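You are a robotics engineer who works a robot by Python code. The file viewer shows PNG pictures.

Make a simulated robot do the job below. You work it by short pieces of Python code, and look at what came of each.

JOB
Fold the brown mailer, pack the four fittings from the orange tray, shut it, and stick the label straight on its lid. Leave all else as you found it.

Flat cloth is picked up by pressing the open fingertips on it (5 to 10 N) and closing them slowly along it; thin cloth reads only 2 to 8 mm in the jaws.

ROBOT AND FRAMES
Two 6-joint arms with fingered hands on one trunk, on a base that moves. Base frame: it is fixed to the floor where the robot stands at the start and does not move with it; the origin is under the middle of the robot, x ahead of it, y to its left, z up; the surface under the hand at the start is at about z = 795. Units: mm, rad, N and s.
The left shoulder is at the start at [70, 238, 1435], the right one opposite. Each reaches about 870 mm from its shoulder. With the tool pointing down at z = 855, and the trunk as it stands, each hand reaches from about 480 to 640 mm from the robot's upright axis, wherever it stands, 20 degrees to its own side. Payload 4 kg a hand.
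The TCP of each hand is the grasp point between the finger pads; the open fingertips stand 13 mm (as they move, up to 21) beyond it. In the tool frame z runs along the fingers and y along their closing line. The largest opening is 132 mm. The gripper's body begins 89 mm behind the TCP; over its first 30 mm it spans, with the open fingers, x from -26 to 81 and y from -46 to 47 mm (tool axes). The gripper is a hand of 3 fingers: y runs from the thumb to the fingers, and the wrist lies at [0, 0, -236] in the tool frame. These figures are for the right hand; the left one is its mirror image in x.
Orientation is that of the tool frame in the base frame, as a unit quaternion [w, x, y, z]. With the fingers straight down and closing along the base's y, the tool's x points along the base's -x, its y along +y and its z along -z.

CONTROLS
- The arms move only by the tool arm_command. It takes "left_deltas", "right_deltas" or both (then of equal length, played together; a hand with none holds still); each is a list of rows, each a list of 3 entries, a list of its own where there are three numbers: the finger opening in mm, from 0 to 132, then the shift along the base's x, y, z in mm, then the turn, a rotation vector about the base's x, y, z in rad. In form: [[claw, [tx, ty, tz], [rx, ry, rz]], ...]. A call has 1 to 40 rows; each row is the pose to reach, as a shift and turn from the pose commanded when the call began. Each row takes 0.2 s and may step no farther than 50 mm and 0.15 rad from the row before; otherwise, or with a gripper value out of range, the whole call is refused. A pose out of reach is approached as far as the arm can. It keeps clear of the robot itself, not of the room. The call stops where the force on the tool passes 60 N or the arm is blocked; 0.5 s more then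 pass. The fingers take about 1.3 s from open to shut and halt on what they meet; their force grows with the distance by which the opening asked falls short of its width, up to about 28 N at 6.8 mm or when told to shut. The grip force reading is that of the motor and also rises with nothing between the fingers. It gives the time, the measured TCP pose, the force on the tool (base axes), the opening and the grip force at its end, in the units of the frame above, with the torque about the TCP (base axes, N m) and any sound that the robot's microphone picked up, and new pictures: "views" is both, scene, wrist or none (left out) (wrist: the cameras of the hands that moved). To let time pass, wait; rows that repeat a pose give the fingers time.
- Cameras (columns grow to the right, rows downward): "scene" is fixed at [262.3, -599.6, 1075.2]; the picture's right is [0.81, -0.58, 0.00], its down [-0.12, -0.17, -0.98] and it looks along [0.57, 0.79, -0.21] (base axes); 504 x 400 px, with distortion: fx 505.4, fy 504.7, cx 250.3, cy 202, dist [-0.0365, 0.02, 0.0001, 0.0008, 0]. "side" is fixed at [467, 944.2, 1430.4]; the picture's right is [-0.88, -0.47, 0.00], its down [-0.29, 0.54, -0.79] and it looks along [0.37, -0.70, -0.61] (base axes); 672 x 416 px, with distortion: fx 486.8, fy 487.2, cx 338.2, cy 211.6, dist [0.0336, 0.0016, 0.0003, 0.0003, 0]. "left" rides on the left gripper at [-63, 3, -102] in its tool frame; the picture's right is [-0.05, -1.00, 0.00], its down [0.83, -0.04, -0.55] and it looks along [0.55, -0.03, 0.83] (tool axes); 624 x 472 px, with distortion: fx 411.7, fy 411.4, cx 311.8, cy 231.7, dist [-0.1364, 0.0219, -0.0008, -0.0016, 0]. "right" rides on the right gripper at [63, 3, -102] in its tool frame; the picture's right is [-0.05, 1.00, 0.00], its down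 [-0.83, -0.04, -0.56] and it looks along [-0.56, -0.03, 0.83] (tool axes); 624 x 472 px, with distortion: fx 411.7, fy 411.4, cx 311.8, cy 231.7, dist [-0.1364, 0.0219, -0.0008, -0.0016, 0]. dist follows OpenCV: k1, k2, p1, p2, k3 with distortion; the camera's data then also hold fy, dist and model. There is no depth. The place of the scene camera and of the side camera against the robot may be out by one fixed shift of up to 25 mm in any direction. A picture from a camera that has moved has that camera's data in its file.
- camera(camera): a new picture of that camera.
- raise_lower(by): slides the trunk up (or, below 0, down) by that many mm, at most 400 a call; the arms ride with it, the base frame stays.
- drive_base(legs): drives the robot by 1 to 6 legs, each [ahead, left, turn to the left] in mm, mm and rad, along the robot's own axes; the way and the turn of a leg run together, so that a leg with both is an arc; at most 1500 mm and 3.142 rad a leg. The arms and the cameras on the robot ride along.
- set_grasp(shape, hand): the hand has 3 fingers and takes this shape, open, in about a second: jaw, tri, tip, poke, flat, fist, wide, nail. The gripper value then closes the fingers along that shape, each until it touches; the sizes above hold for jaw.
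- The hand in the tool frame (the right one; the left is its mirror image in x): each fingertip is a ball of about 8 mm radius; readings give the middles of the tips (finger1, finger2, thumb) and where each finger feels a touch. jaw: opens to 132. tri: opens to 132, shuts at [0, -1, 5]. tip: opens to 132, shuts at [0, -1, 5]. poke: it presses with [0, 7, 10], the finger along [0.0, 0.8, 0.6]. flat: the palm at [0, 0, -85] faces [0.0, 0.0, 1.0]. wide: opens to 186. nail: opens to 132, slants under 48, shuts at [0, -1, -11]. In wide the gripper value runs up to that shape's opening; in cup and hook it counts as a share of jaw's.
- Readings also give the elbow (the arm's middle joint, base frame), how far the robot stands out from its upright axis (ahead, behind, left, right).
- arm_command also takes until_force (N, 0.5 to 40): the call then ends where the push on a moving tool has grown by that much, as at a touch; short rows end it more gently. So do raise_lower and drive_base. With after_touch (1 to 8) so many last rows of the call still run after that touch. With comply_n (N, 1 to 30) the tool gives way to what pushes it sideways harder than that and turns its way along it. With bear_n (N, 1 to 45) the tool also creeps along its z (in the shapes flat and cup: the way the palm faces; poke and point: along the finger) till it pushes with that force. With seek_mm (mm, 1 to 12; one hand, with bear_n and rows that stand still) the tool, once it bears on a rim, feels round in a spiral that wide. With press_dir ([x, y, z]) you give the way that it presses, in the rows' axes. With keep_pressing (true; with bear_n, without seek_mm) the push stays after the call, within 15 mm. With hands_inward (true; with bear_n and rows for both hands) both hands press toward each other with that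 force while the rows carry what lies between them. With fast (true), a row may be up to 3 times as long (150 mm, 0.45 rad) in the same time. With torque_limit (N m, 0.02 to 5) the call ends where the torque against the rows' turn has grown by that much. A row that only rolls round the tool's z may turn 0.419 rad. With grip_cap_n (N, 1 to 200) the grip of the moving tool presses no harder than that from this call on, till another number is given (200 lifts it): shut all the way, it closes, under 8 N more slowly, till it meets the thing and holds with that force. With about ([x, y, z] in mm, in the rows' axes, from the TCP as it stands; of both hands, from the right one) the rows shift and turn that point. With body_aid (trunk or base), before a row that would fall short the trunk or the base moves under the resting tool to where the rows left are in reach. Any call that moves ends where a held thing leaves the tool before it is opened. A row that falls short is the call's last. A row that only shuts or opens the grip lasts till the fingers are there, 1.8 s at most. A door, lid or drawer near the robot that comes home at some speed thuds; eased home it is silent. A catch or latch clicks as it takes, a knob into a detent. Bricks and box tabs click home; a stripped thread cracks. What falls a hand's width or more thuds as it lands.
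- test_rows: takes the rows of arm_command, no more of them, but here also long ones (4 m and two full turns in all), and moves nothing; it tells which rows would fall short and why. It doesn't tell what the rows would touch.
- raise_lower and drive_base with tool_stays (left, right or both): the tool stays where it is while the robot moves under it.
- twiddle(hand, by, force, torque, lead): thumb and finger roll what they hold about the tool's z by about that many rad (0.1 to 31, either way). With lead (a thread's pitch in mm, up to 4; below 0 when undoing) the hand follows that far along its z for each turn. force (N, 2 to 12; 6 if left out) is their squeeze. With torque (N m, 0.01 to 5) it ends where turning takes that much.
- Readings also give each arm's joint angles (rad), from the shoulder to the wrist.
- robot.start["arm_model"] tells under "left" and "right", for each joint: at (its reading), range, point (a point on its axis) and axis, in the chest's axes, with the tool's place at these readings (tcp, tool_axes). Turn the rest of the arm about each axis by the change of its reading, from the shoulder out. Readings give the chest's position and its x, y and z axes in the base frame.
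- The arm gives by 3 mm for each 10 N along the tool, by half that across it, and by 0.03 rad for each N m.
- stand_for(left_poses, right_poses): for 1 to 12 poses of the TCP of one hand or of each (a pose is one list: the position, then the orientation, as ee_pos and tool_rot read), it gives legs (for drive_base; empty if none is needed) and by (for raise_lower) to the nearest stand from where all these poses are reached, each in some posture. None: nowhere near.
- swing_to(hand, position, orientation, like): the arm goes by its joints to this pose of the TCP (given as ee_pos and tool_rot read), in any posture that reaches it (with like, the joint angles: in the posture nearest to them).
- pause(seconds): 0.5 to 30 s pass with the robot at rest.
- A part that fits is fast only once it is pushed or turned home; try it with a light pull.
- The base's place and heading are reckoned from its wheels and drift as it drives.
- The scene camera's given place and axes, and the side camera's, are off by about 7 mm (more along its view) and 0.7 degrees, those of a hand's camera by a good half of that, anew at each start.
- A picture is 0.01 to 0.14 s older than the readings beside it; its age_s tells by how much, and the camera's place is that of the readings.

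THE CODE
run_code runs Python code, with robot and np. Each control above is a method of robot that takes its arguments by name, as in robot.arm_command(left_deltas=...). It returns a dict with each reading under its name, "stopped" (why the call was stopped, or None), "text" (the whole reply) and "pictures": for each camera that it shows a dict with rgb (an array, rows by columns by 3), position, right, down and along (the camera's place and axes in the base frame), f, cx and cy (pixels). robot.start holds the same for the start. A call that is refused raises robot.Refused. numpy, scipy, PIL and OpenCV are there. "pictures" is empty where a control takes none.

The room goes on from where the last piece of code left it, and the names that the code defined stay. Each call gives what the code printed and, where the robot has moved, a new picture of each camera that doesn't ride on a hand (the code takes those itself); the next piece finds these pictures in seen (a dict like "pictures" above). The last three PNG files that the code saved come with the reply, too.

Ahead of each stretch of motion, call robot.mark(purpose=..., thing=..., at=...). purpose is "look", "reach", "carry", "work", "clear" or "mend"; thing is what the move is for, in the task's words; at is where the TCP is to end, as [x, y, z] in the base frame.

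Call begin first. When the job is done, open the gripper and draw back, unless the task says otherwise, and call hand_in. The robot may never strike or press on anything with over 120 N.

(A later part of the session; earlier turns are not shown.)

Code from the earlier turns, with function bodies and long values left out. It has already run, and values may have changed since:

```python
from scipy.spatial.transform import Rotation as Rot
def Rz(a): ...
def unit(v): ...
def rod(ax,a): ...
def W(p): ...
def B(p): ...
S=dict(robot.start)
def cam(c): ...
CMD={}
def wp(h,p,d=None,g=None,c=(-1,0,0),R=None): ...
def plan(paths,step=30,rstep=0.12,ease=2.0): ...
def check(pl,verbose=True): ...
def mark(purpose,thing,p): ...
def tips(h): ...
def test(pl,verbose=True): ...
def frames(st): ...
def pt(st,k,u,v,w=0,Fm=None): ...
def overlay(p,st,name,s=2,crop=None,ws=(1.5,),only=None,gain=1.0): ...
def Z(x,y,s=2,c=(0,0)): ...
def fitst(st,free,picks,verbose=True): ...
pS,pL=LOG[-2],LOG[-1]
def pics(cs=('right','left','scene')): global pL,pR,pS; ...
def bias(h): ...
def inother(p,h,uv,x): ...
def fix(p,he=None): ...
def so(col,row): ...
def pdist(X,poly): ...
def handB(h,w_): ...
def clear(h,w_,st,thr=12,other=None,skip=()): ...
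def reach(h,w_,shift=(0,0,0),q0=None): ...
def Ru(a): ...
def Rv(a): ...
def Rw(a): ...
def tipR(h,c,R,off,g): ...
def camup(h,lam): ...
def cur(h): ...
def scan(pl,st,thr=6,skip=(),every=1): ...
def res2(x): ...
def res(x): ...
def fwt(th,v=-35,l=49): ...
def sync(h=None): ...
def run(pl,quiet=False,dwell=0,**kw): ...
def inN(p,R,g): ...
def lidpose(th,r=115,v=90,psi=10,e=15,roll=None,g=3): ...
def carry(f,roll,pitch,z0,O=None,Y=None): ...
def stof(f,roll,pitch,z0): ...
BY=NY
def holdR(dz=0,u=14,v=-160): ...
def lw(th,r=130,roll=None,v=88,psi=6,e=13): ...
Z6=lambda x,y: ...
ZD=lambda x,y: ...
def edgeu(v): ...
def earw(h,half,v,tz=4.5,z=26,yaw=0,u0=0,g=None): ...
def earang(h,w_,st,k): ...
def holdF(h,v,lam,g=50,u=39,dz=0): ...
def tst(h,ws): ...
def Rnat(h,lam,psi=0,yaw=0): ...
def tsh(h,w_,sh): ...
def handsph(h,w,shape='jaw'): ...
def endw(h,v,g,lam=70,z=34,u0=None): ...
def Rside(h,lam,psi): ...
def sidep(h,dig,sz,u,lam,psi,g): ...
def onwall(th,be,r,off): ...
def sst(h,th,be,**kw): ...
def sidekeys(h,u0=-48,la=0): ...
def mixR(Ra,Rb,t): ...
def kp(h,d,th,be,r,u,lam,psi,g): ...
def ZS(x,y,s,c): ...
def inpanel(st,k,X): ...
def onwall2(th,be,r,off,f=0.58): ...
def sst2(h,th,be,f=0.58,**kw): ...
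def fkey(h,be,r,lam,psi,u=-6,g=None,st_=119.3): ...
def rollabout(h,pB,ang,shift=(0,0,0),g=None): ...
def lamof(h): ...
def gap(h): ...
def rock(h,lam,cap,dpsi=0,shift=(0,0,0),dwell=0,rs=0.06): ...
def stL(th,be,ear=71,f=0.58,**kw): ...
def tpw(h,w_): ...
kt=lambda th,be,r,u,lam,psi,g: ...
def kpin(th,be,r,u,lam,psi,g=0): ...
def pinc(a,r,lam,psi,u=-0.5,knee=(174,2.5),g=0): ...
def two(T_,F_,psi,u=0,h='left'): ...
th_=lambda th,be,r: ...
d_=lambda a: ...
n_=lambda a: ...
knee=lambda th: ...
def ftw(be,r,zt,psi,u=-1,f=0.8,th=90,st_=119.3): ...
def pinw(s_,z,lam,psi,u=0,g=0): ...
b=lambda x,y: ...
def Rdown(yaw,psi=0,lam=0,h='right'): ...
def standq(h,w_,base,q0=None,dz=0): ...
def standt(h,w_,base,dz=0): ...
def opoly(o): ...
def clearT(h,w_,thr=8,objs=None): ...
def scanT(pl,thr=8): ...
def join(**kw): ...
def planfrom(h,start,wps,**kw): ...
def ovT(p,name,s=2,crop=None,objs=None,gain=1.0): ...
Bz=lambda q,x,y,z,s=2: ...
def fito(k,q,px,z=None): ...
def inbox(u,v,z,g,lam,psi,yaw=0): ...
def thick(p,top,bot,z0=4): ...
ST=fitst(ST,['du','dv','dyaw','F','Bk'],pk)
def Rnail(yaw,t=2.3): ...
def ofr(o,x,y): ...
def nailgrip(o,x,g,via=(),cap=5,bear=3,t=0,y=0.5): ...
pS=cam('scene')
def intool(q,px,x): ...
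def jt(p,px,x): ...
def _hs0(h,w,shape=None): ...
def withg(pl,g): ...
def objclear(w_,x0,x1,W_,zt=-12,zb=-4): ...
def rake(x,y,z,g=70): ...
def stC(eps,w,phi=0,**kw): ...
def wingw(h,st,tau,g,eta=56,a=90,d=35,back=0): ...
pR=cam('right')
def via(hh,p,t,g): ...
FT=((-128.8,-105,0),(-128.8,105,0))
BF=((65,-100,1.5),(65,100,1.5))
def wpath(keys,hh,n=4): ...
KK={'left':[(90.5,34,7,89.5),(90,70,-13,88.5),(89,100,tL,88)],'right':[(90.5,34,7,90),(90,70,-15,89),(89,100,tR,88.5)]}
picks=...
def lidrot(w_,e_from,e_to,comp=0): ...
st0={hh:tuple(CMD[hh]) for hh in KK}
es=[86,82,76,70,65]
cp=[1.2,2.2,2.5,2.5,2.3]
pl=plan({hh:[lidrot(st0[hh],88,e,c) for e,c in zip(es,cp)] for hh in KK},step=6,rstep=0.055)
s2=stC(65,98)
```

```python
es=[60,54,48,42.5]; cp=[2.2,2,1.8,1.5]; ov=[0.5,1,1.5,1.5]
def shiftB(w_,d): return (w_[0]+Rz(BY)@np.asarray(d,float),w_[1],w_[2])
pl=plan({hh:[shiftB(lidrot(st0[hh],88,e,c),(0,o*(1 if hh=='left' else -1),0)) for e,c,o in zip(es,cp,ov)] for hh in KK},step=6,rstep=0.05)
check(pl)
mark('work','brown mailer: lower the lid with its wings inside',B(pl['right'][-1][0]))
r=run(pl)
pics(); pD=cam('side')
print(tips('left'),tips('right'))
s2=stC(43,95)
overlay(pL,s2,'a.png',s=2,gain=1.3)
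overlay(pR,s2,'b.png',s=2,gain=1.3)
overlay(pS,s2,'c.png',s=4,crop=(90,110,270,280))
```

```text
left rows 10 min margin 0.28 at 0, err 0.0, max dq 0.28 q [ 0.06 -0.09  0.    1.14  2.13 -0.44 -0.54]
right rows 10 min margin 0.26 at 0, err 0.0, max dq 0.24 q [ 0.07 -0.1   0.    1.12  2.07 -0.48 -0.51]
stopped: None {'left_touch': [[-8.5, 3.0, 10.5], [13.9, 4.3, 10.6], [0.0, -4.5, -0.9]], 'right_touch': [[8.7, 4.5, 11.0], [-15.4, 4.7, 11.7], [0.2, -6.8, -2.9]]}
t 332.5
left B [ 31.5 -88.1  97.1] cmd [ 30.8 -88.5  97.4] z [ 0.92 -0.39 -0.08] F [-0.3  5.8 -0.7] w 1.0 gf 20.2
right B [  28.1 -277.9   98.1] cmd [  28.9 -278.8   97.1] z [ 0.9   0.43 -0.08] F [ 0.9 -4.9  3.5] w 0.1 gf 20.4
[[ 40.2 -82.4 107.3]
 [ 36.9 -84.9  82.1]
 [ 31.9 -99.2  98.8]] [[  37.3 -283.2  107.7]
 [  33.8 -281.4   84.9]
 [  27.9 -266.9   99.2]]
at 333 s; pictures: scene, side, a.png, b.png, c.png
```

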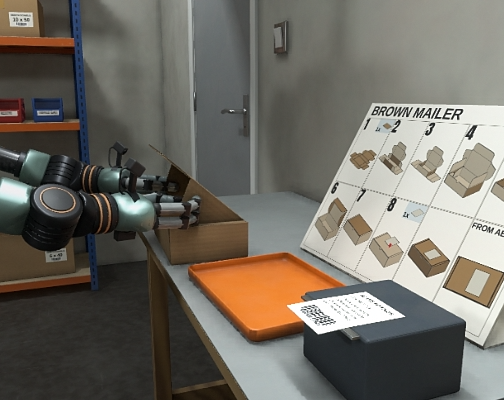

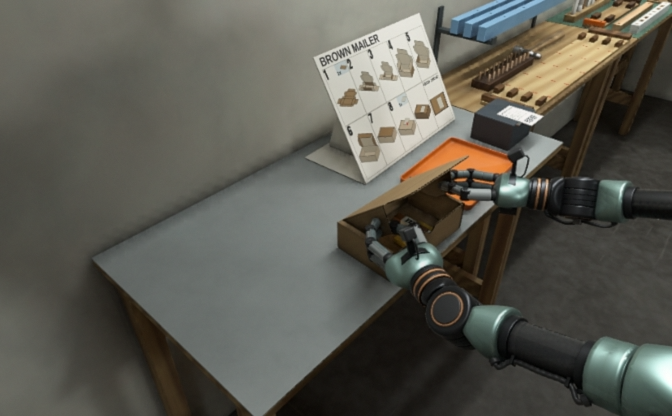

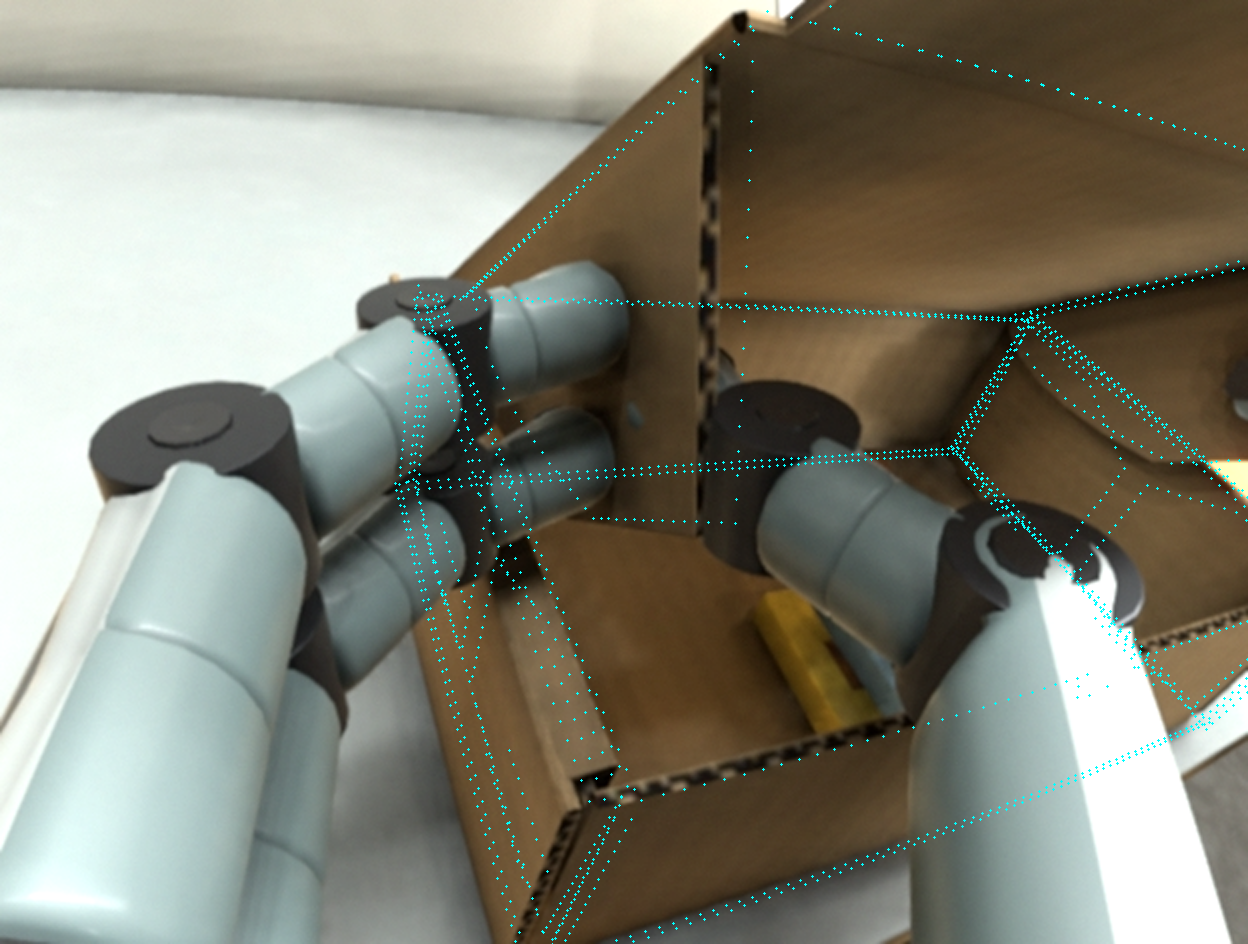

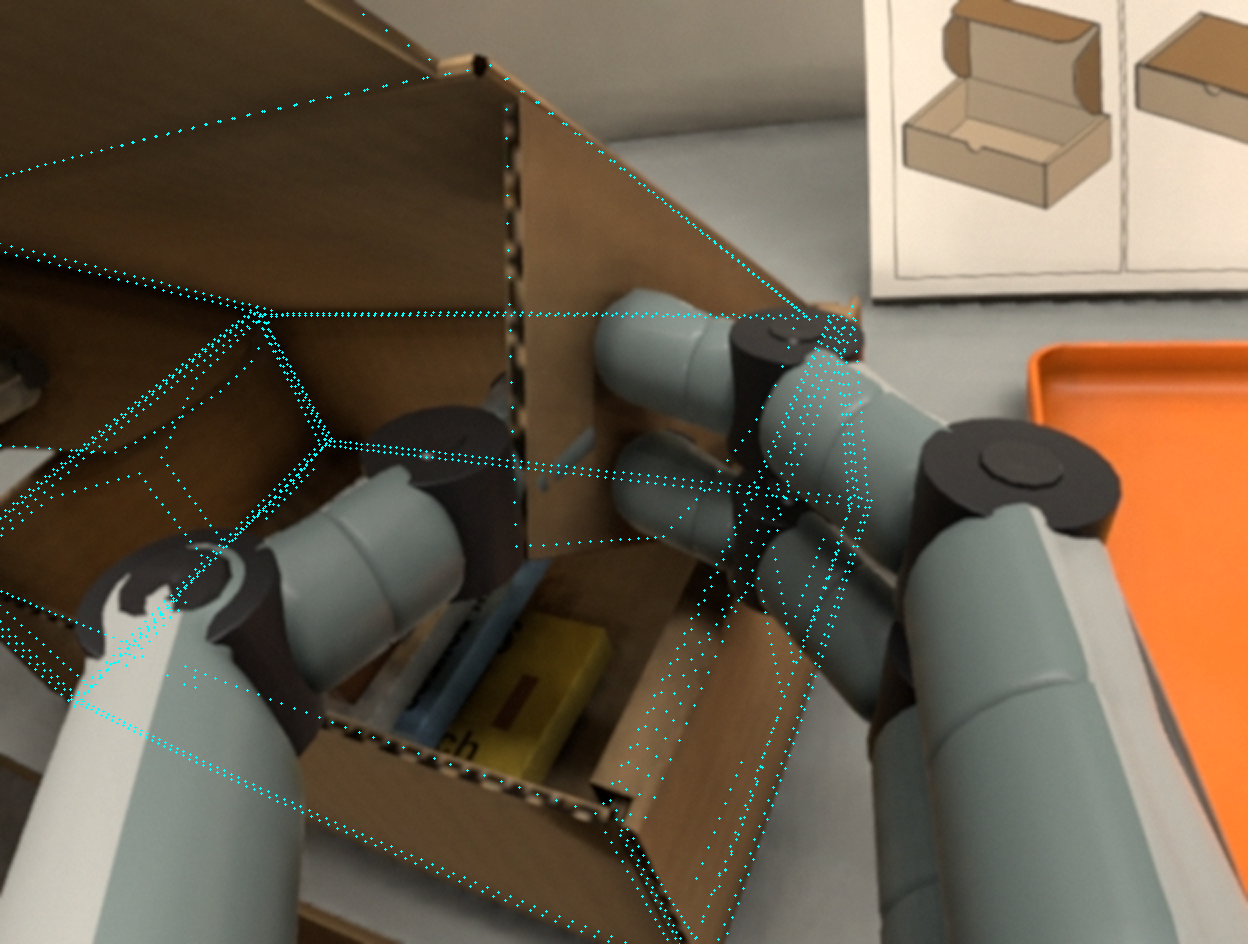

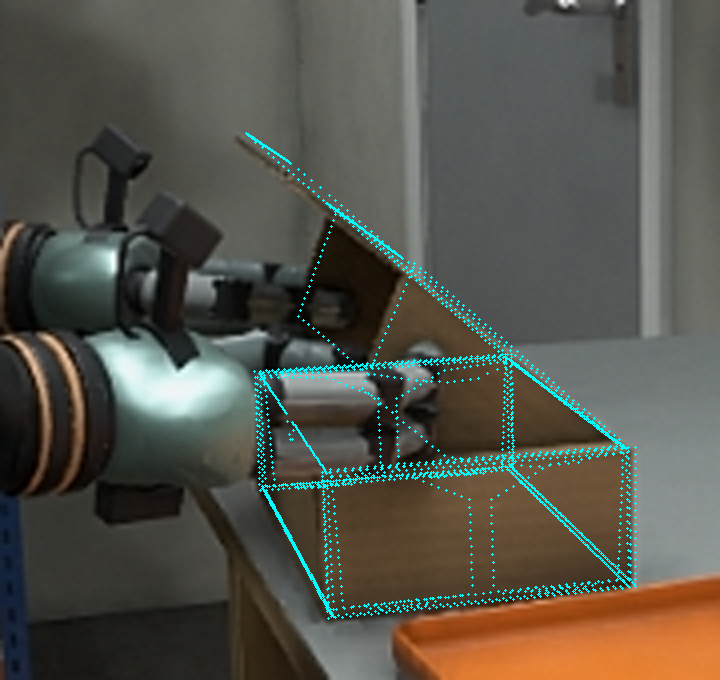

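```python
picks=[(pL,'wL',(232.8,150.8,-1.5),Z(698,535)),(pR,'wR',(232.8,-150.8,-1.5),Z(529,558)),
(pL,'F',FT,Z(600,797)),(pL,'F',FT,Z(890,725)),(pL,'F',FT,Z(1200,632)),(pR,'F',FT,Z(335,722)),(pR,'F',FT,Z(590,808)),(pR,'F',FT,Z(30,605)),
(pL,'tL',(-63.7,178.8,-1.5),Z(617,768)),(pR,'tR',(-63.7,-178.8,-1.5),Z(593,783)),
(pL,'wL',((252,96.5,0),(232.8,150.8,0)),Z(710,80)),(pR,'wR',((252,-96.5,0),(232.8,-150.8,0)),Z(511,115)),
(pL,'lid',(258,96.5,0),Z(740,20)),(pR,'lid',(258,-96.5,0),Z(480,66))]
s3=fitst(stC(42,93),['du','dv','dyaw','lid','wL','wR'],picks)
print('eps',180-90.5-s3['lid'])
for hh,k in (('left','wL'),('right','wR')): print(inpanel(s3,k,tips(hh)))
print(S['left_joint angles'],S['right_joint angles'])
```

```text
{'du': 59.5, 'dv': -182.0, 'dyaw': -0.8, 'lid': 48.0, 'wL': 96.5, 'wR': 95.7} res [-0.2 -1.9  0.1 -0.5  0.9  0.5  0.5 -1.4 -0.2 -2.7  0.8 -2.9 -1.2 -3.3
  3.4 -1.   3.8 -0.5 -1.9  6.8]
eps 41.52628953680119
[[222.5 120.8  -5.6]
 [208.2 142.   -5.5]
 [222.9 134.4   9.8]]
[[ 222.9 -120.5   -7.4]
 [ 210.4 -140.    -7.6]
 [ 224.4 -134.8    7.5]]
[0.054, -0.091, 0.0, 1.152, 2.11, -0.45, -0.527] [0.061, -0.101, 0.0, 1.145, 2.039, -0.48, -0.476]
at 333 s; pictures: none, as the robot has not moved
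```

```python
ST.update(du=58.5,dv=-182.7,dyaw=-0.7)
E1=41.5
def flapw(h,st,g,r=38,v=74,tau=-20,eta=15,lead=0,back=0):
    sg=1 if h=='left' else -1; R,t=frames(st)['flap']; e,ta=np.radians([eta,tau])
    o_=np.array([np.sin(e),sg*np.cos(e),0]); w_=np.array([0,0,1.])
    z=-np.cos(ta)*o_-np.sin(ta)*w_; y=-np.cos(ta)*w_+np.sin(ta)*o_; Rl=np.array([np.cross(y,z),y,z]).T
    c=np.array([258+r,sg*v,0])+back*o_; p=c-Rl@np.array([0,0,4.3])
    piv=c+np.array([0,0,9.]); Q=rod(np.array([0,-1.,0]),np.radians(lead))
    p=piv+Q@(p-piv); Rl=Q@Rl
    return wp(h,R@p+t,g=g,R=R@Rl)
o,nm=handsph('right',2)
for a,n in zip(o,nm):
    if n.startswith(('th','f1')): print(n,a.round(1))
for eta,tau in ((0,-20),(15,-20),(25,-20),(15,-10)):
    print('eta',eta,'tau',tau); q=None
    for phi,lead in ((0,0),(30,15),(60,15),(75,15),(82,15)):
        st=stC(E1,87,phi); w_=flapw('right',st,2,tau=tau,eta=eta,lead=lead)
        q_,e,m=reach('right',w_,q0=q); q=q_
        print(' ',phi,B(w_[0]).round(),(Rz(BY).T@w_[1])[:,2].round(2),q_,e,m,clear('right',w_,st,8,cur('left')))
```

```text
f1_0tip [12.   9.3  4.7  8. ]
f1_0 [12.  13.9 -0.7  7.5]
f1_0 [12.  18.5 -6.1  8. ]
f1_0 [ 12.   23.1 -11.5   8.5]
f1_1 [ 12.   27.7 -16.9  10. ]
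f1_1 [ 12.   30.9 -24.5   9.5]
f1_1 [ 12.   34.1 -32.   10. ]
f1_1 [ 12.   37.2 -39.5  10.5]
f1_2 [ 12.   40.4 -47.   12. ]
f1_2 [ 12.   38.6 -58.2  11. ]
f1_2 [ 12.   36.7 -69.5  11. ]
f1_2 [ 12.   34.8 -80.8  11. ]
th_0tip [ 0.  -9.3  4.   9. ]
th_0 [  0.  -11.4  -1.6   8.4]
th_0 [  0.  -13.6  -7.2   8.8]
th_0 [  0.  -15.7 -12.9   9.1]
th_1 [  0.  -17.9 -18.5  10.5]
th_1 [  0.  -23.2 -25.1   9.9]
th_1 [  0.  -28.5 -31.8  10.2]
th_1 [  0.  -33.8 -38.4  10.6]
th_2 [  0.  -39.1 -45.   12. ]
th_2 [  0.  -36.6 -56.8  11. ]
th_2 [  0.  -34.  -68.5  11. ]
th_2 [  0.  -31.5 -80.2  11. ]
eta 0 tau -20
  0 [  -1. -260.  176.] [-0.22  0.94 -0.26] [0.94, 0.08, 0.0, 0.19, 1.24, -1.67, -1.33] 18 0.15 {'flap': (-2, 'th_0tip')}
  30 [ -13. -260.  159.] [ 0.03  0.94 -0.34] [0.56, 0.1, 0.0, 0.84, 1.3, -1.54, -1.8] 0 0.46 {'flap': (-5, 'f1_0tip')}
  60 [ -12. -260.  138.] [ 0.2   0.94 -0.29] [0.43, 0.1, 0.0, 0.94, 1.4, -1.37, -2.34] 0 0.5 {'flap': (-5, 'f1_0tip')}
  75 [  -8. -260.  128.] [ 0.27  0.94 -0.23] [0.41, 0.1, 0.0, 0.88, 1.49, -1.31, -2.67] 0 0.33 {'flap': (-5, 'f1_0tip')}
  82 [  -5. -260.  124.] [ 0.29  0.94 -0.19] [0.42, 0.1, 0.0, 0.83, 1.54, -1.29, -2.84] 0 0.16 {'flap': (-5, 'f1_0tip'), 'wR': (5, 'th_1')}
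eta 15 tau -20
  0 [  -2. -260.  176.] [-0.03  0.91 -0.42] [0.65, 0.08, 0.0, 0.8, 1.2, -1.61, -0.93] 0 0.4 {'flap': (-2, 'th_0tip')}
  30 [ -14. -260.  159.] [ 0.27  0.9  -0.33] [0.32, 0.1, 0.0, 1.2, 1.33, -1.31, -1.6] 0 0.5 {'flap': (-4, 'f1_0tip')}
  60 [ -13. -260.  137.] [ 0.4   0.9  -0.15] [0.27, 0.09, 0.0, 1.06, 1.59, -1.18, -2.33] 0 0.49 {'flap': (-4, 'f1_0tip')}
  75 [  -9. -260.  127.] [ 0.43  0.9  -0.04] [0.32, 0.08, 0.0, 0.87, 1.76, -1.2, -2.77] 0 0.23 {'flap': (-4, 'f1_0tip')}
  82 [  -6. -260.  123.] [0.43 0.9  0.01] [0.38, 0.08, 0.0, 0.73, 1.83, -1.24, -2.99] 0 0.01 {'flap': (-4, 'f1_0tip'), 'wR': (6, 'th_1')}
eta 25 tau -20
  0 [  -2. -260.  177.] [ 0.08  0.85 -0.52] [0.52, 0.07, 0.0, 1.11, 1.08, -1.55, -0.71] 0 0.46 {'flap': (-2, 'th_0tip')}
  30 [ -15. -259.  159.] [ 0.43  0.85 -0.32] [0.19, 0.08, 0.0, 1.37, 1.29, -1.14, -1.49] 0 0.48 {'flap': (-4, 'f1_0tip')}
  60 [ -14. -259.  137.] [ 0.53  0.85 -0.07] [0.18, 0.06, 0.0, 1.12, 1.72, -1.04, -2.37] 0 0.47 {'flap': (-4, 'f1_0tip')}
  75 [  -9. -260.  127.] [0.53 0.85 0.07] [0.28, 0.06, 0.0, 0.83, 1.94, -1.15, -2.86] 0 0.14 {'flap': (-4, 'f1_0tip')}
  82 [  -6. -260.  122.] [0.52 0.85 0.13] [0.32, 0.06, 0.0, 0.75, 1.98, -1.19, -3.0] 9 0.0 {'flap': (-4, 'f1_0tip'), 'wR': (7, 'th_1')}
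eta 15 tau -10
  0 [  -2. -260.  176.] [ 0.09  0.95 -0.3 ] [0.54, 0.1, 0.0, 0.89, 1.36, -1.51, -0.96] 0 0.5 {'flap': (-1, 'th_0tip')}
  30 [ -14. -260.  158.] [ 0.28  0.95 -0.16] [0.36, 0.11, 0.0, 1.01, 1.56, -1.32, -1.8] 0 0.51 {'flap': (-4, 'f1_0tip')}
  60 [ -13. -260.  136.] [ 0.32  0.95 -0.  ] [0.43, 0.1, 0.0, 0.7, 1.77, -1.35, -2.58] 0 0.42 {'flap': (-4, 'f1_0tip')}
  75 [  -8. -260.  127.] [0.31 0.95 0.08] [0.56, 0.09, 0.0, 0.4, 1.84, -1.42, -3.0] 6 0.0 {'flap': (-4, 'f1_0tip'), 'wR': (6, 'th_1')}
  82 [  -5. -260.  123.] [0.3  0.95 0.11] [0.48, 0.09, 0.0, 0.57, 1.83, -1.37, -3.0] 21 0.0 {'flap': (-4, 'f1_0tip'), 'wR': (0, 'th_1')}
at 333 s; pictures: none, as the robot has not moved
```

```python
def tipsm(h,g):
    o,nm=handsph(h,g); ix=[nm.index(k) for k in('f1_0tip','f2_0tip','th_0tip')]; return o[ix,:3]
def clampw(h,st,r=40,v=50,zb=45,mu=50,gap=0,gapb=0,sq=0):
    "thumb on the tuck flap's outer face, fingers behind the back wall"
    sg=1 if h=='left' else -1; Fm=frames(st)
    th=pt(st,'flap',258+r,sg*v,-10.5-gap,Fm); fb=pt(st,'floor',76+gapb,sg*v,zb-1.5,Fm)
    y=unit(fb-th); d=np.linalg.norm(fb-th); vv=Fm['floor'][0][:,1]
    n=unit(np.cross(vv,y)); n=n if n[2]<0 else -n
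    z=np.cos(np.radians(mu))*n-sg*np.sin(np.radians(mu))*vv; R=np.array([np.cross(y,z),y,z]).T
    g=min(186,d-17); t=tipsm(h,g); off=(t[2]+(t[0]+t[1])/2)/2
    return tipR(h,(th+fb)/2,R,off,g-sq)
for mu in (35,50,65):
  for zb in (50,):
    print('mu',mu,zb); q=[0.5,0,0,1,1,-1.3,1.5]
    for eps,phi in ((41.5,65),(41.5,80),(36,100),(28,108),(20,104)):
        st=stC(eps,87,phi); w_=clampw('left',st,mu=mu,zb=zb)
        q_,e,m=reach('left',w_,q0=q); q=q_
        print(' ',eps,phi,B(w_[0]).round(),round(w_[2]),(Rz(BY).T@w_[1])[:,2].round(2),q_,e,m,clear('left',w_,st,8))
```

```text
mu 35 50
  41.5 65 [  60. -134.   94.] 158 [-0.44 -0.57 -0.69] [1.04, -0.07, 0.0, 0.19, 0.6, -1.43, 0.17] 76 0.15 {'Bk': (-3, 'f2_0tip'), 'lid': (-1, 'f2_1'), 'flap': (1, 'th_2')}
  41.5 80 [  63. -133.   91.] 150 [-0.41 -0.57 -0.71] [1.03, -0.07, 0.0, 0.19, 0.59, -1.4, 0.14] 73 0.15 {'Bk': (-3, 'f2_0tip'), 'lid': (-6, 'th_2'), 'flap': (-6, 'th_2')}
  36 100 [  65. -131.   82.] 136 [-0.32 -0.57 -0.76] [1.02, -0.07, 0.0, 0.19, 0.58, -1.33, 0.06] 62 0.15 {'Bk': (-2, 'f2_0tip'), 'lid': (-12, 'th_2'), 'flap': (-11, 'th_1'), 'wL': (5, 'th_2')}
  28 108 [  65. -130.   72.] 129 [-0.21 -0.57 -0.79] [1.0, -0.07, 0.0, 0.19, 0.58, -1.26, -0.02] 48 0.15 {'Bk': (-2, 'f2_1'), 'lid': (-12, 'th_2'), 'flap': (-10, 'th_1'), 'wL': (5, 'th_2')}
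  20 104 [  63. -130.   63.] 130 [-0.11 -0.57 -0.81] [0.98, -0.07, 0.0, 0.19, 0.59, -1.19, -0.11] 35 0.15 {'F': (-3, 'th_0tip'), 'Bk': (-4, 'f2_1'), 'lid': (-12, 'th_2'), 'flap': (-10, 'th_1'), 'wL': (5, 'th_2')}
mu 50 50
  41.5 65 [  60. -135.   95.] 158 [-0.35 -0.76 -0.54] [0.98, -0.01, 0.0, 0.19, 0.85, -1.4, 0.13] 73 0.15 {'Bk': (-5, 'f2_1'), 'lid': (-5, 'f2_1'), 'flap': (-5, 'th_2'), 'wL': (1, 'th_2'), 'tL': (5, 'f2_2'), 'iL': (6, 'f2_1')}
  41.5 80 [  63. -133.   91.] 150 [-0.33 -0.76 -0.56] [0.98, -0.01, 0.0, 0.19, 0.85, -1.38, 0.09] 71 0.15 {'Bk': (-5, 'f2_1'), 'lid': (-8, 'th_2'), 'flap': (-11, 'th_2'), 'wL': (-5, 'th_2'), 'oL': (8, 'f2_2'), 'tL': (4, 'f2_2'), 'iL': (5, 'f2_2')}
  36 100 [  65. -130.   81.] 136 [-0.25 -0.76 -0.59] [0.97, -0.01, 0.0, 0.19, 0.85, -1.32, -0.02] 64 0.15 {'Bk': (-5, 'f2_1'), 'lid': (-10, 'th_2'), 'flap': (-10, 'th_1'), 'eBL': (6, 'f2_2'), 'wL': (-9, 'th_2'), 'oL': (6, 'f2_2'), 'tL': (2, 'f2_2'), 'iL': (3, 'f2_2')}
  28 108 [  65. -129.   71.] 129 [-0.17 -0.76 -0.62] [0.95, -0.01, 0.0, 0.19, 0.86, -1.26, -0.14] 54 0.15 {'Bk': (-6, 'f2_1'), 'lid': (-10, 'th_2'), 'flap': (-10, 'th_1'), 'eBL': (5, 'f2_2'), 'wL': (-9, 'th_2'), 'oL': (4, 'f2_2'), 'tL': (0, 'f2_2'), 'iL': (1, 'f2_2')}
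  20 104 [  62. -129.   62.] 130 [-0.09 -0.76 -0.64] [0.93, -0.01, 0.0, 0.19, 0.88, -1.2, -0.25] 44 0.15 {'F': (-3, 'th_0tip'), 'Bk': (-7, 'f2_1'), 'lid': (-11, 'th_2'), 'flap': (-10, 'th_1'), 'eBL': (4, 'f2_2'), 'wL': (-9, 'th_2'), 'oL': (3, 'f2_2'), 'tL': (-1, 'f2_2'), 'iL': (0, 'f2_2')}
mu 65 50
  41.5 65 [  60. -135.   95.] 158 [-0.24 -0.9  -0.36] [0.92, 0.04, 0.0, 0.19, 1.11, -1.38, 0.07] 72 0.15 {'Bk': (-10, 'f2_1'), 'lid': (-11, 'f2_2'), 'flap': (-11, 'th_2'), 'eBL': (-1, 'f2_2'), 'wL': (-10, 'f2_2'), 'oL': (-1, 'f2_2'), 'tL': (-6, 'f2_2'), 'iL': (-6, 'f2_2')}
  41.5 80 [  63. -133.   91.] 150 [-0.22 -0.9  -0.37] [0.91, 0.04, 0.0, 0.19, 1.11, -1.36, 0.03] 72 0.15 {'Bk': (-10, 'f2_1'), 'lid': (-10, 'f2_1'), 'flap': (-11, 'th_2'), 'eBL': (-3, 'f2_2'), 'wL': (-10, 'f2_2'), 'oL': (-3, 'f2_2'), 'tL': (-8, 'f2_2'), 'iL': (-7, 'f2_2')}
  36 100 [  65. -130.   80.] 136 [-0.17 -0.9  -0.39] [0.9, 0.04, 0.0, 0.19, 1.12, -1.32, -0.1] 69 0.15 {'Bk': (-10, 'f2_1'), 'lid': (-10, 'f2_1'), 'flap': (-10, 'th_1'), 'eBL': (-6, 'f2_2'), 'wL': (-9, 'f2_2'), 'oL': (-5, 'f2_2'), 'tL': (-11, 'f2_2'), 'iL': (-10, 'f2_2')}
  28 108 [  65. -129.   70.] 129 [-0.12 -0.9  -0.41] [0.88, 0.04, 0.0, 0.19, 1.13, -1.27, -0.24] 65 0.15 {'Bk': (-10, 'f2_1'), 'lid': (-9, 'f2_1'), 'flap': (-10, 'th_1'), 'eBL': (-8, 'f2_2'), 'wL': (-11, 'th_2'), 'oL': (-6, 'f2_2'), 'tL': (-11, 'f2_2'), 'iL': (-12, 'f2_2')}
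  20 104 [  62. -129.   61.] 130 [-0.07 -0.91 -0.42] [0.86, 0.04, 0.0, 0.19, 1.15, -1.23, -0.37] 59 0.15 {'F': (-3, 'th_0tip'), 'Bk': (-10, 'f2_1'), 'lid': (-8, 'f2_2'), 'flap': (-10, 'th_1'), 'eBL': (-9, 'f2_2'), 'wL': (-10, 'th_2'), 'oL': (-7, 'f2_2'), 'tL': (-11, 'f2_2'), 'iL': (-12, 'f2_2')}
at 333 s; pictures: none, as the robot has not moved
```

```python
def roofw(h,st,r=38,a=95,v=35,mu=42,gap=0,gapf=0,sq=0):
    "thumb on the tuck flap's outer face, the lower finger on the lid's top"
    sg=1 if h=='left' else -1; Fm=frames(st)
    th=pt(st,'flap',258+r,sg*v,-10.5-gap,Fm); nl=-Fm['lid'][0][:,2]; vv=Fm['floor'][0][:,1]; ex=0
    for it in range(4):
        fb=pt(st,'lid',128.8+a,sg*v,-9.5-gapf-ex,Fm)
        y=unit(fb-th); d=np.linalg.norm(fb-th); n=unit(np.cross(vv,y)); n=n if n[2]<0 else -n
        z=np.cos(np.radians(mu))*n-sg*np.sin(np.radians(mu))*vv; R=np.array([np.cross(y,z),y,z]).T; ex=12*abs(R[:,0]@nl)
    g=d-16.6; t=tipsm(h,g); off=(t[2]+(t[0]+t[1])/2)/2
    return tipR(h,(th+fb)/2,R,off,g-sq)
for mu,v in ((30,55),(42,35),(50,15)):
    print('mu',mu,v); q=[0.5,0,0,1,1,-1.3,1.5]
    for eps,phi in ((41.5,62),(41.5,76),(38,95),(30,108),(20,104)):
        st=stC(eps,87,phi); w_=roofw('left',st,mu=mu,v=v,r=36)
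        q_,e,m=reach('left',w_,q0=q); q=q_
        print(' ',eps,phi,B(w_[0]).round(),round(w_[2]),(Rz(BY).T@w_[1])[:,2].round(2),q_,e,m,clear('left',w_,st,8,flapw('right',stC(41.5,87,76),2,r=32,lead=15)),tst('left',[w_])[:70])
st=stC(E1,87,0)
c0=tuple(CMD['right']); pre=flapw('right',st,30,r=32,back=32); pin=flapw('right',st,30,r=32)
print(B(c0[0]),B(pre[0]),B(pin[0]),np.degrees(np.linalg.norm(Rot.from_matrix(pre[1]@c0[1].T).as_rotvec())))
```

```text
mu 30 55
  41.5 62 [  28. -125.  146.] 57 [-0.11 -0.5  -0.86] [0.86, -0.09, 0.0, 0.67, 0.47, -1.62, 0.1] 0 0.31 {'lid': (0, 'f2_0tip'), 'flap': (0, 'th_0tip')} ok
  41.5 76 [  28. -125.  141.] 54 [-0.01 -0.5  -0.87] [0.73, -0.1, 0.0, 0.89, 0.45, -1.6, 0.08] 0 0.3 {'lid': (0, 'f2_0tip'), 'flap': (0, 'th_0tip')} ok
  38 95 [  26. -125.  130.] 48 [ 0.18 -0.5  -0.85] [0.53, -0.11, 0.0, 1.17, 0.42, -1.48, -0.01] 0 0.29 {'lid': (0, 'f2_0tip'), 'flap': (0, 'th_0tip')} ok
  30 108 [  21. -125.  112.] 44 [ 0.38 -0.5  -0.77] [0.34, -0.13, 0.0, 1.35, 0.42, -1.27, -0.16] 0 0.28 {'lid': (0, 'f2_0tip'), 'flap': (0, 'th_0tip')} ok
  20 104 [  13. -125.   94.] 45 [ 0.49 -0.51 -0.71] [0.23, -0.13, 0.0, 1.4, 0.46, -1.1, -0.28] 0 0.27 {'F': (1, 'th_0tip'), 'lid': (0, 'f2_0tip'), 'flap': (0, 'th_0tip')} ok
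mu 42 35
  41.5 62 [  28. -144.  146.] 57 [-0.09 -0.67 -0.74] [0.84, -0.06, 0.0, 0.62, 0.7, -1.54, 0.02] 0 0.35 {'lid': (0, 'f2_0tip'), 'flap': (0, 'th_0tip')} ok
  41.5 76 [  28. -144.  141.] 55 [-0.   -0.67 -0.74] [0.72, -0.06, 0.0, 0.82, 0.69, -1.52, -0.0] 0 0.34 {'lid': (0, 'f2_0tip'), 'flap': (0, 'th_0tip')} ok
  38 95 [  26. -144.  129.] 49 [ 0.16 -0.67 -0.72] [0.55, -0.06, 0.0, 1.06, 0.68, -1.42, -0.11] 0 0.34 {'lid': (0, 'f2_0tip'), 'flap': (0, 'th_0tip')} ok
  30 108 [  21. -144.  112.] 44 [ 0.33 -0.67 -0.66] [0.38, -0.07, 0.0, 1.22, 0.72, -1.23, -0.3] 0 0.33 {'lid': (0, 'f2_0tip'), 'flap': (0, 'th_0tip')} ok
  20 104 [  13. -144.   94.] 46 [ 0.42 -0.67 -0.61] [0.29, -0.07, 0.0, 1.25, 0.78, -1.1, -0.46] 0 0.33 {'F': (1, 'th_0tip'), 'lid': (0, 'f2_0tip'), 'flap': (0, 'th_0tip')} ok
mu 50 15
  41.5 62 [  28. -164.  146.] 58 [-0.07 -0.77 -0.64] [0.86, -0.05, 0.0, 0.51, 0.85, -1.48, -0.06] 0 0.35 {'lid': (0, 'f2_0tip'), 'flap': (0, 'th_0tip')} ok
  41.5 76 [  28. -164.  141.] 55 [ 0.   -0.77 -0.64] [0.74, -0.05, 0.0, 0.71, 0.84, -1.46, -0.09] 0 0.35 {'lid': (0, 'f2_0tip'), 'flap': (0, 'th_0tip')} ok
  38 95 [  26. -164.  129.] 50 [ 0.14 -0.77 -0.63] [0.58, -0.05, 0.0, 0.94, 0.85, -1.37, -0.21] 0 0.35 {'lid': (0, 'f2_0tip'), 'flap': (0, 'th_0tip')} ok
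  30 108 [  21. -164.  112.] 45 [ 0.29 -0.77 -0.57] [0.43, -0.06, 0.0, 1.08, 0.89, -1.22, -0.42] 0 0.34 {'lid': (0, 'f2_0tip'), 'flap': (0, 'th_0tip')} ok
  20 104 [  13. -164.   94.] 47 [ 0.37 -0.77 -0.52] [0.35, -0.06, 0.0, 1.1, 0.96, -1.11, -0.6] 0 0.34 {'F': (1, 'th_0tip'), 'lid': (0, 'f2_0tip'), 'flap': (0, 'th_0tip')} ok
[  28.19910194 -277.04795467   97.55636637] [  -3.61191565 -290.76186531  177.89438778] [   2.96825249 -259.93032782  172.40642976] 97.3005061433958
at 333 s; pictures: scene, side
```

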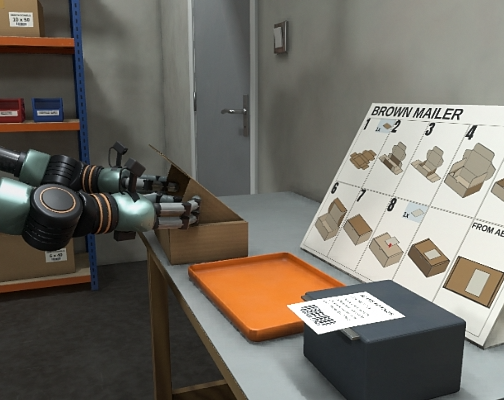

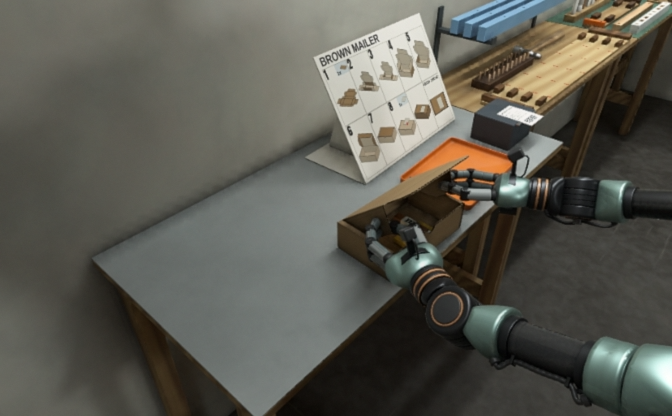

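```python
st=stC(E1,87,0)
cR=tuple(CMD['right']); cL=tuple(CMD['left'])
pre=flapw('right',st,30,r=32,back=36)
def sh(w_,d,g=None,R=None): return (w_[0]+Rz(BY)@np.asarray(d,float),w_[1] if R is None else R,w_[2] if g is None else g)
wR_=[sh(cR,(0,-6,0),0),sh(cR,(-3,-7,1),20),sh(cR,(-36,-8,4),22),sh(cR,(-47,-28,16),24,mixR(cR[1],pre[1],0.15)),sh(cR,(-46,-37,48),28,mixR(cR[1],pre[1],0.55)),pre]
pR_=plan({'right':wR_},step=[4,6,14,20,25,25],rstep=0.12,ease=1.5)['right']
pL_=plan({'left':[sh(cL,(0,6.5,0),0)]},step=4,ease=1.0)['left']
pl=join(left=(pL_,0),right=(pR_,0))
check(pl); print(test(pl))
for i,w_ in enumerate(pl['right']): print(i,B(w_[0]).round(1),round(w_[2]),B(pl['left'][i][0]).round(1)[1],clear('right',w_,st,10,pl['left'][i]))
```

```text
left rows 21 min margin 0.31 at 0, err 0.0, max dq 0.03 q [ 0.07 -0.08  0.    1.13  2.13 -0.46 -0.53]
right rows 21 min margin 0.30 at 0, err 0.0, max dq 0.09 q [ 0.65  0.14  0.    0.8   1.24 -1.65 -0.95]
True
0 [  28.6 -278.9   97.6] 0 -87.5 {'wR': (-8, 'f2_0tip'), 'tR': (9, 'f2_0')}
1 [  28.5 -282.8   97.6] 0 -84.3 {'wR': (-4, 'f2_0tip'), 'tR': (10, 'f2_0tip')}
2 [  26.  -283.8   98.3] 16 -82.6 {'wR': (2, 'th_0'), 'tR': (9, 'f2_0tip')}
3 [  16.4 -284.3   99.4] 21 -82.6 {'wR': (5, 'th_0tip')}
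4 [ 1.000e-01 -2.841e+02  1.005e+02] 21 -82.6 {'wR': (7, 'f2_0tip')}
5 [ -10.9 -287.1  102.7] 22 -82.6 {}
6 [ -17.1 -298.2  108.3] 23 -82.6 {}
7 [ -18.8 -305.5  114.5] 24 -82.6 {}
8 [ -18.5 -308.1  119.9] 25 -82.6 {}
9 [ -18.3 -310.3  125.4] 25 -82.6 {}
10 [ -18.1 -312.   131. ] 26 -82.6 {}
11 [ -17.9 -313.2  136.4] 27 -82.6 {}
12 [ -17.8 -313.9  141.8] 28 -82.6 {}
13 [ -17.8 -314.   147. ] 28 -82.6 {}
14 [ -17.1 -313.2  152.2] 28 -82.6 {}
15 [ -15.7 -311.4  157.3] 29 -82.6 {}
16 [ -13.7 -308.8  162.3] 29 -82.6 {}
17 [ -11.2 -305.3  167.3] 29 -82.6 {}
18 [  -8.4 -301.2  172.2] 30 -82.6 {}
19 [  -5.4 -296.4  177. ] 30 -82.6 {}
20 [  -4.4 -294.6  178.6] 30 -82.6 {}
at 333 s; pictures: scene, side
```

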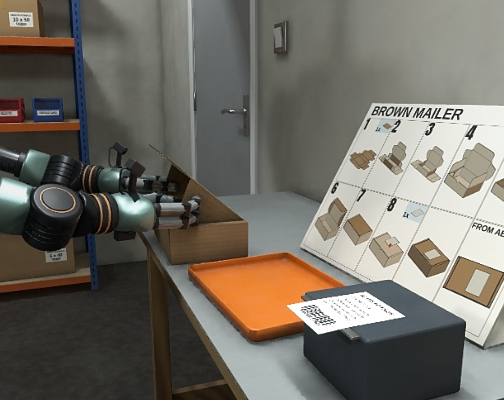

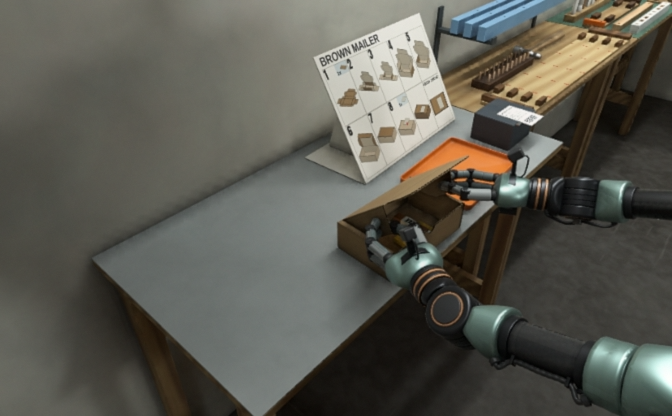

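```python
a0=[sh(cR,(0,-3,0),0),sh(cR,(0,-6.5,0),0),sh(cR,(0,-6.5,0),21)]
rest=planfrom('right',a0[-1],[sh(cR,(-36,-8,4),22),sh(cR,(-47,-28,16),24,mixR(cR[1],pre[1],0.15)),sh(cR,(-46,-37,48),28,mixR(cR[1],pre[1],0.55)),pre],step=[14,20,25,25],rstep=0.125,ease=1.5)
pl=join(left=([sh(cL,(0,3,0),0),sh(cL,(0,6.5,0),0)],0),right=(a0+rest,0))
scan(pl,st,thr=8)
mark('reach','brown mailer: tuck flap',B(pre[0]))
r=run(pl)
pics(); pD=cam('side')
print(tips('left'),tips('right'))
overlay(pL,st,'a.png',s=2,gain=1.3)
overlay(pR,st,'b.png',s=2,gain=1.3)
overlay(pS,st,'c.png',s=4,crop=(90,110,270,280))
```

```text
left clear: {'wL': (-8, 'f2_0tip', 0)}
right clear: {'wR': (-7, 'f2_0tip', 0)}
stopped: None {'left_touch': [[-10.8, -2.9, 4.6], [12.3, 0.6, 5.4], [-1.1, -4.2, 3.4]]}
t 338.6
left B [ 31.2 -83.5  96.7] cmd [ 31.9 -82.6  97.2] z [ 0.91 -0.4  -0.08] F [ 0.3 -0.5  1.9] w 1.0 gf 20.2
right B [  -5.5 -294.7  177. ] cmd [  -4.4 -294.6  178.6] z [-0.05  0.9  -0.43] F [-0.  -0.3 -0.7] w 29.7 gf 0.0
[[ 37.3 -82.1 107.4]
 [ 35.4 -81.2  83.5]
 [ 30.6 -94.3  98.9]] [[   1.7 -279.1  197.5]
 [  18.5 -285.6  182.1]
 [ -23.1 -299.6  160.9]]
at 339 s; pictures: scene, side, a.png, b.png, c.png
```

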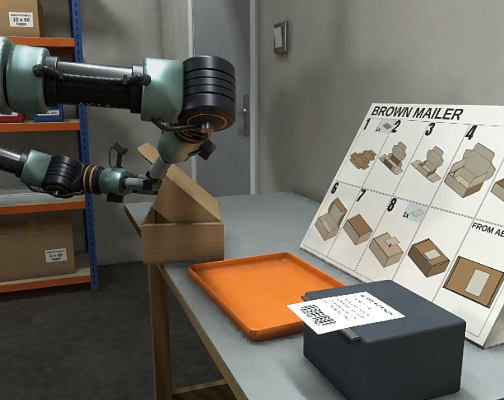

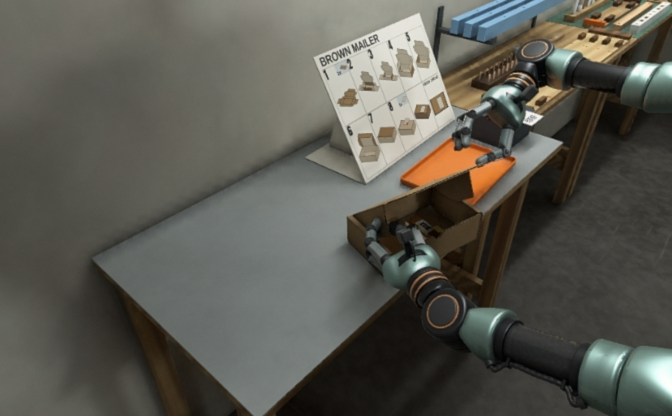

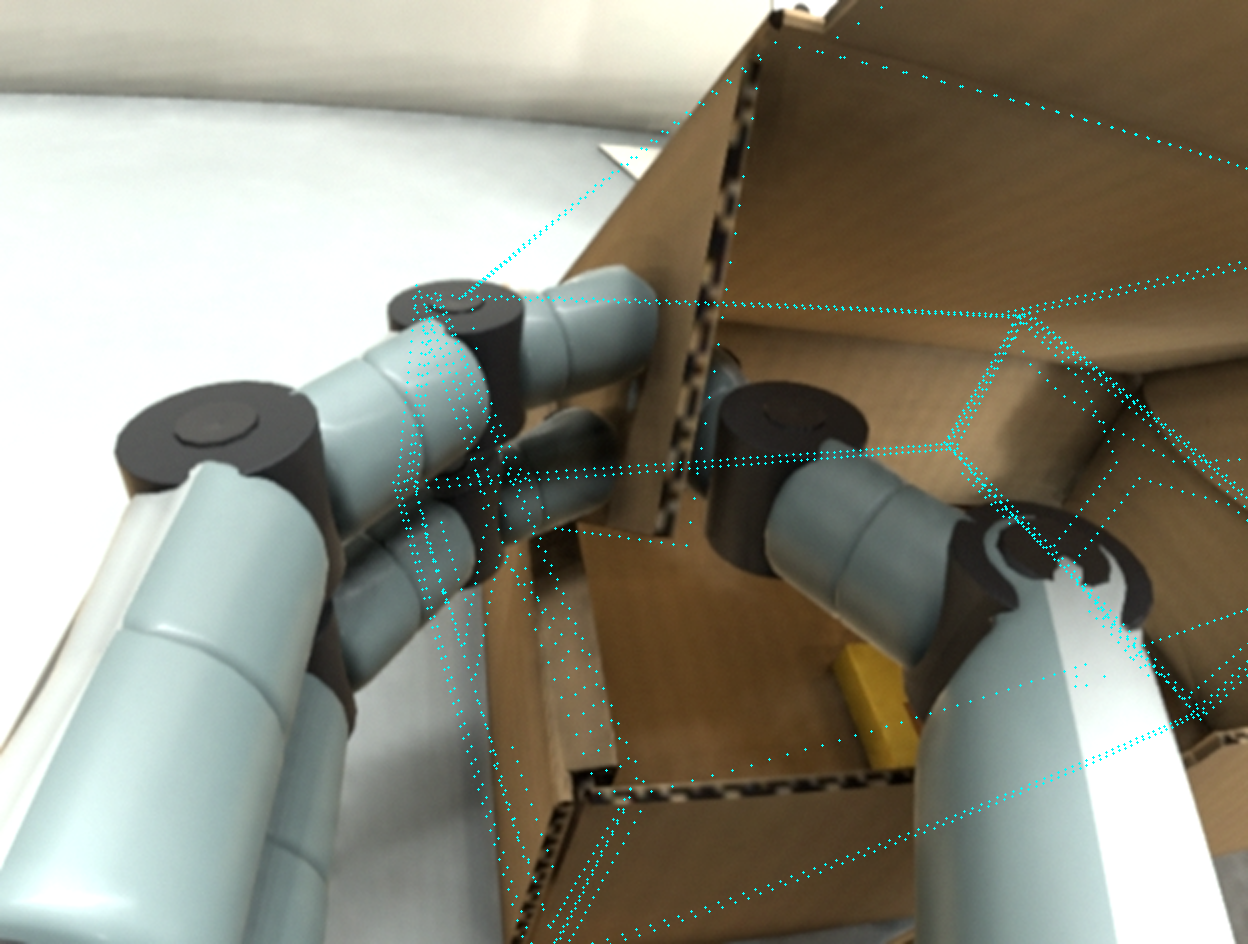

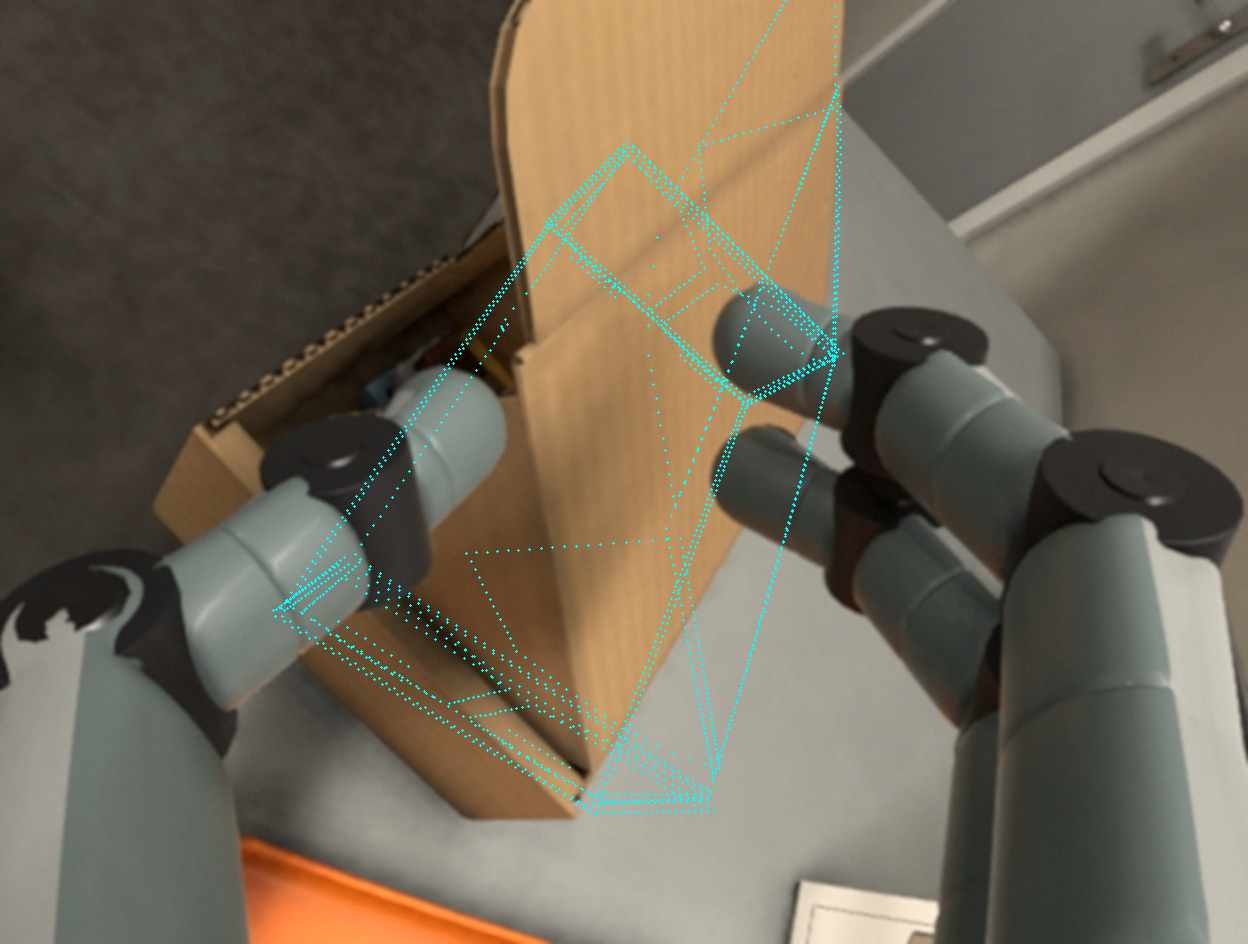

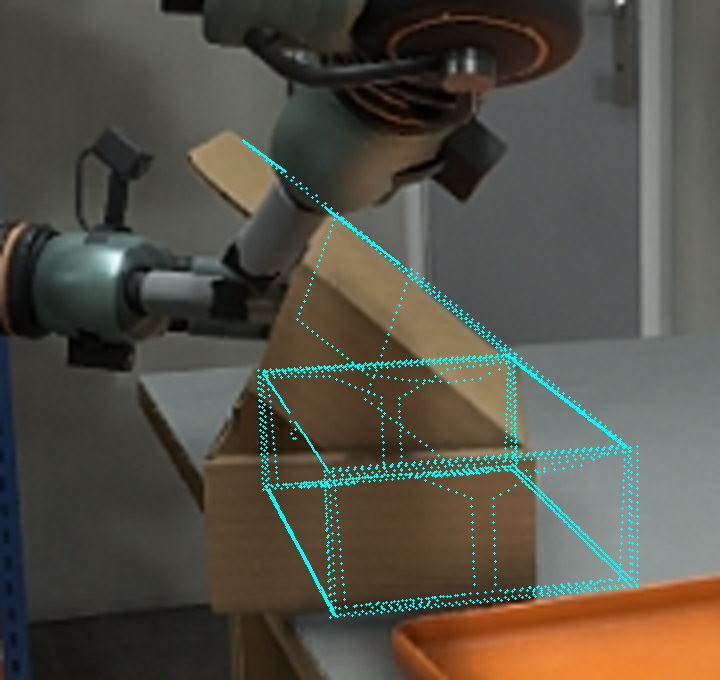

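```python
picks=[(pL,'wL',(232.8,150.8,0),Z(663,536)),(pL,'F',FT,Z(600,796)),(pL,'F',FT,Z(900,778)),
(pL,'tL',(-63.7,178.8,-1.5),Z(615,768)),(pL,'wL',((252,96.5,0),(232.8,150.8,0)),Z(750,75)),(pL,'lid',(258,96.5,0),Z(776,18)),
(pR,'F',FT,Z(220,420)),(pR,'F',FT,Z(420,277)),(pR,'lid',(258,-96.5,0),Z(520,357)),
(pR,'oR',(67.7,-109,-1.5),Z(470,818)),(pR,'oR',(67.7,-172.2,-1.5),Z(577,818)),(pR,'oR',(-67.7,-109,-1.5),Z(154,505)),(pR,'oR',(-67.7,-172.2,-1.5),Z(198,428)),
(pR,'flap',((258,-92,0),(297,-92,0)),Z(515,240)),(pR,'flap',((258,-92,0),(297,-92,0)),Z(499,110))]
s4=fitst(stC(42,88,du=35,dyaw=-13),['du','dv','dyaw','lid','wL','flap'],picks)
print('eps',180-90.5-s4['lid']); print(inpanel(s4,'wL',tips('left')))
overlay(pL,s4,'a.png',s=2,gain=1.3)
overlay(pR,s4,'b.png',s=2,gain=1.3)
overlay(pS,s4,'c.png',s=4,crop=(90,110,270,280))
print([pt(s4,'floor',a,b).round() for a in(-68,68) for b in(-110,110)])
```

```text
{'du': 36.7, 'dv': -187.2, 'dyaw': -13.5, 'lid': 47.5, 'wL': 89.0, 'flap': -1.4} res [ 0.  -0.7  0.6  2.1 -9.8 -1.5  1.3  3.1  0.6 -1.5 -3.  -0.3  7.1 -0.7
 -7.  -2.2 -7.3  7.7 -1.6  6.  -0.4 -0.7  0.3]
eps 42.036528505754895
[[224.7 124.4  -5.3]
 [210.3 143.5  -5.4]
 [221.8 132.9   8.3]]
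[array([ -55., -278.,    2.]), array([ -4., -64.,   2.]), array([  77., -310.,    2.]), array([128., -96.,   2.])]
at 339 s; pictures: a.png, b.png, c.png
```

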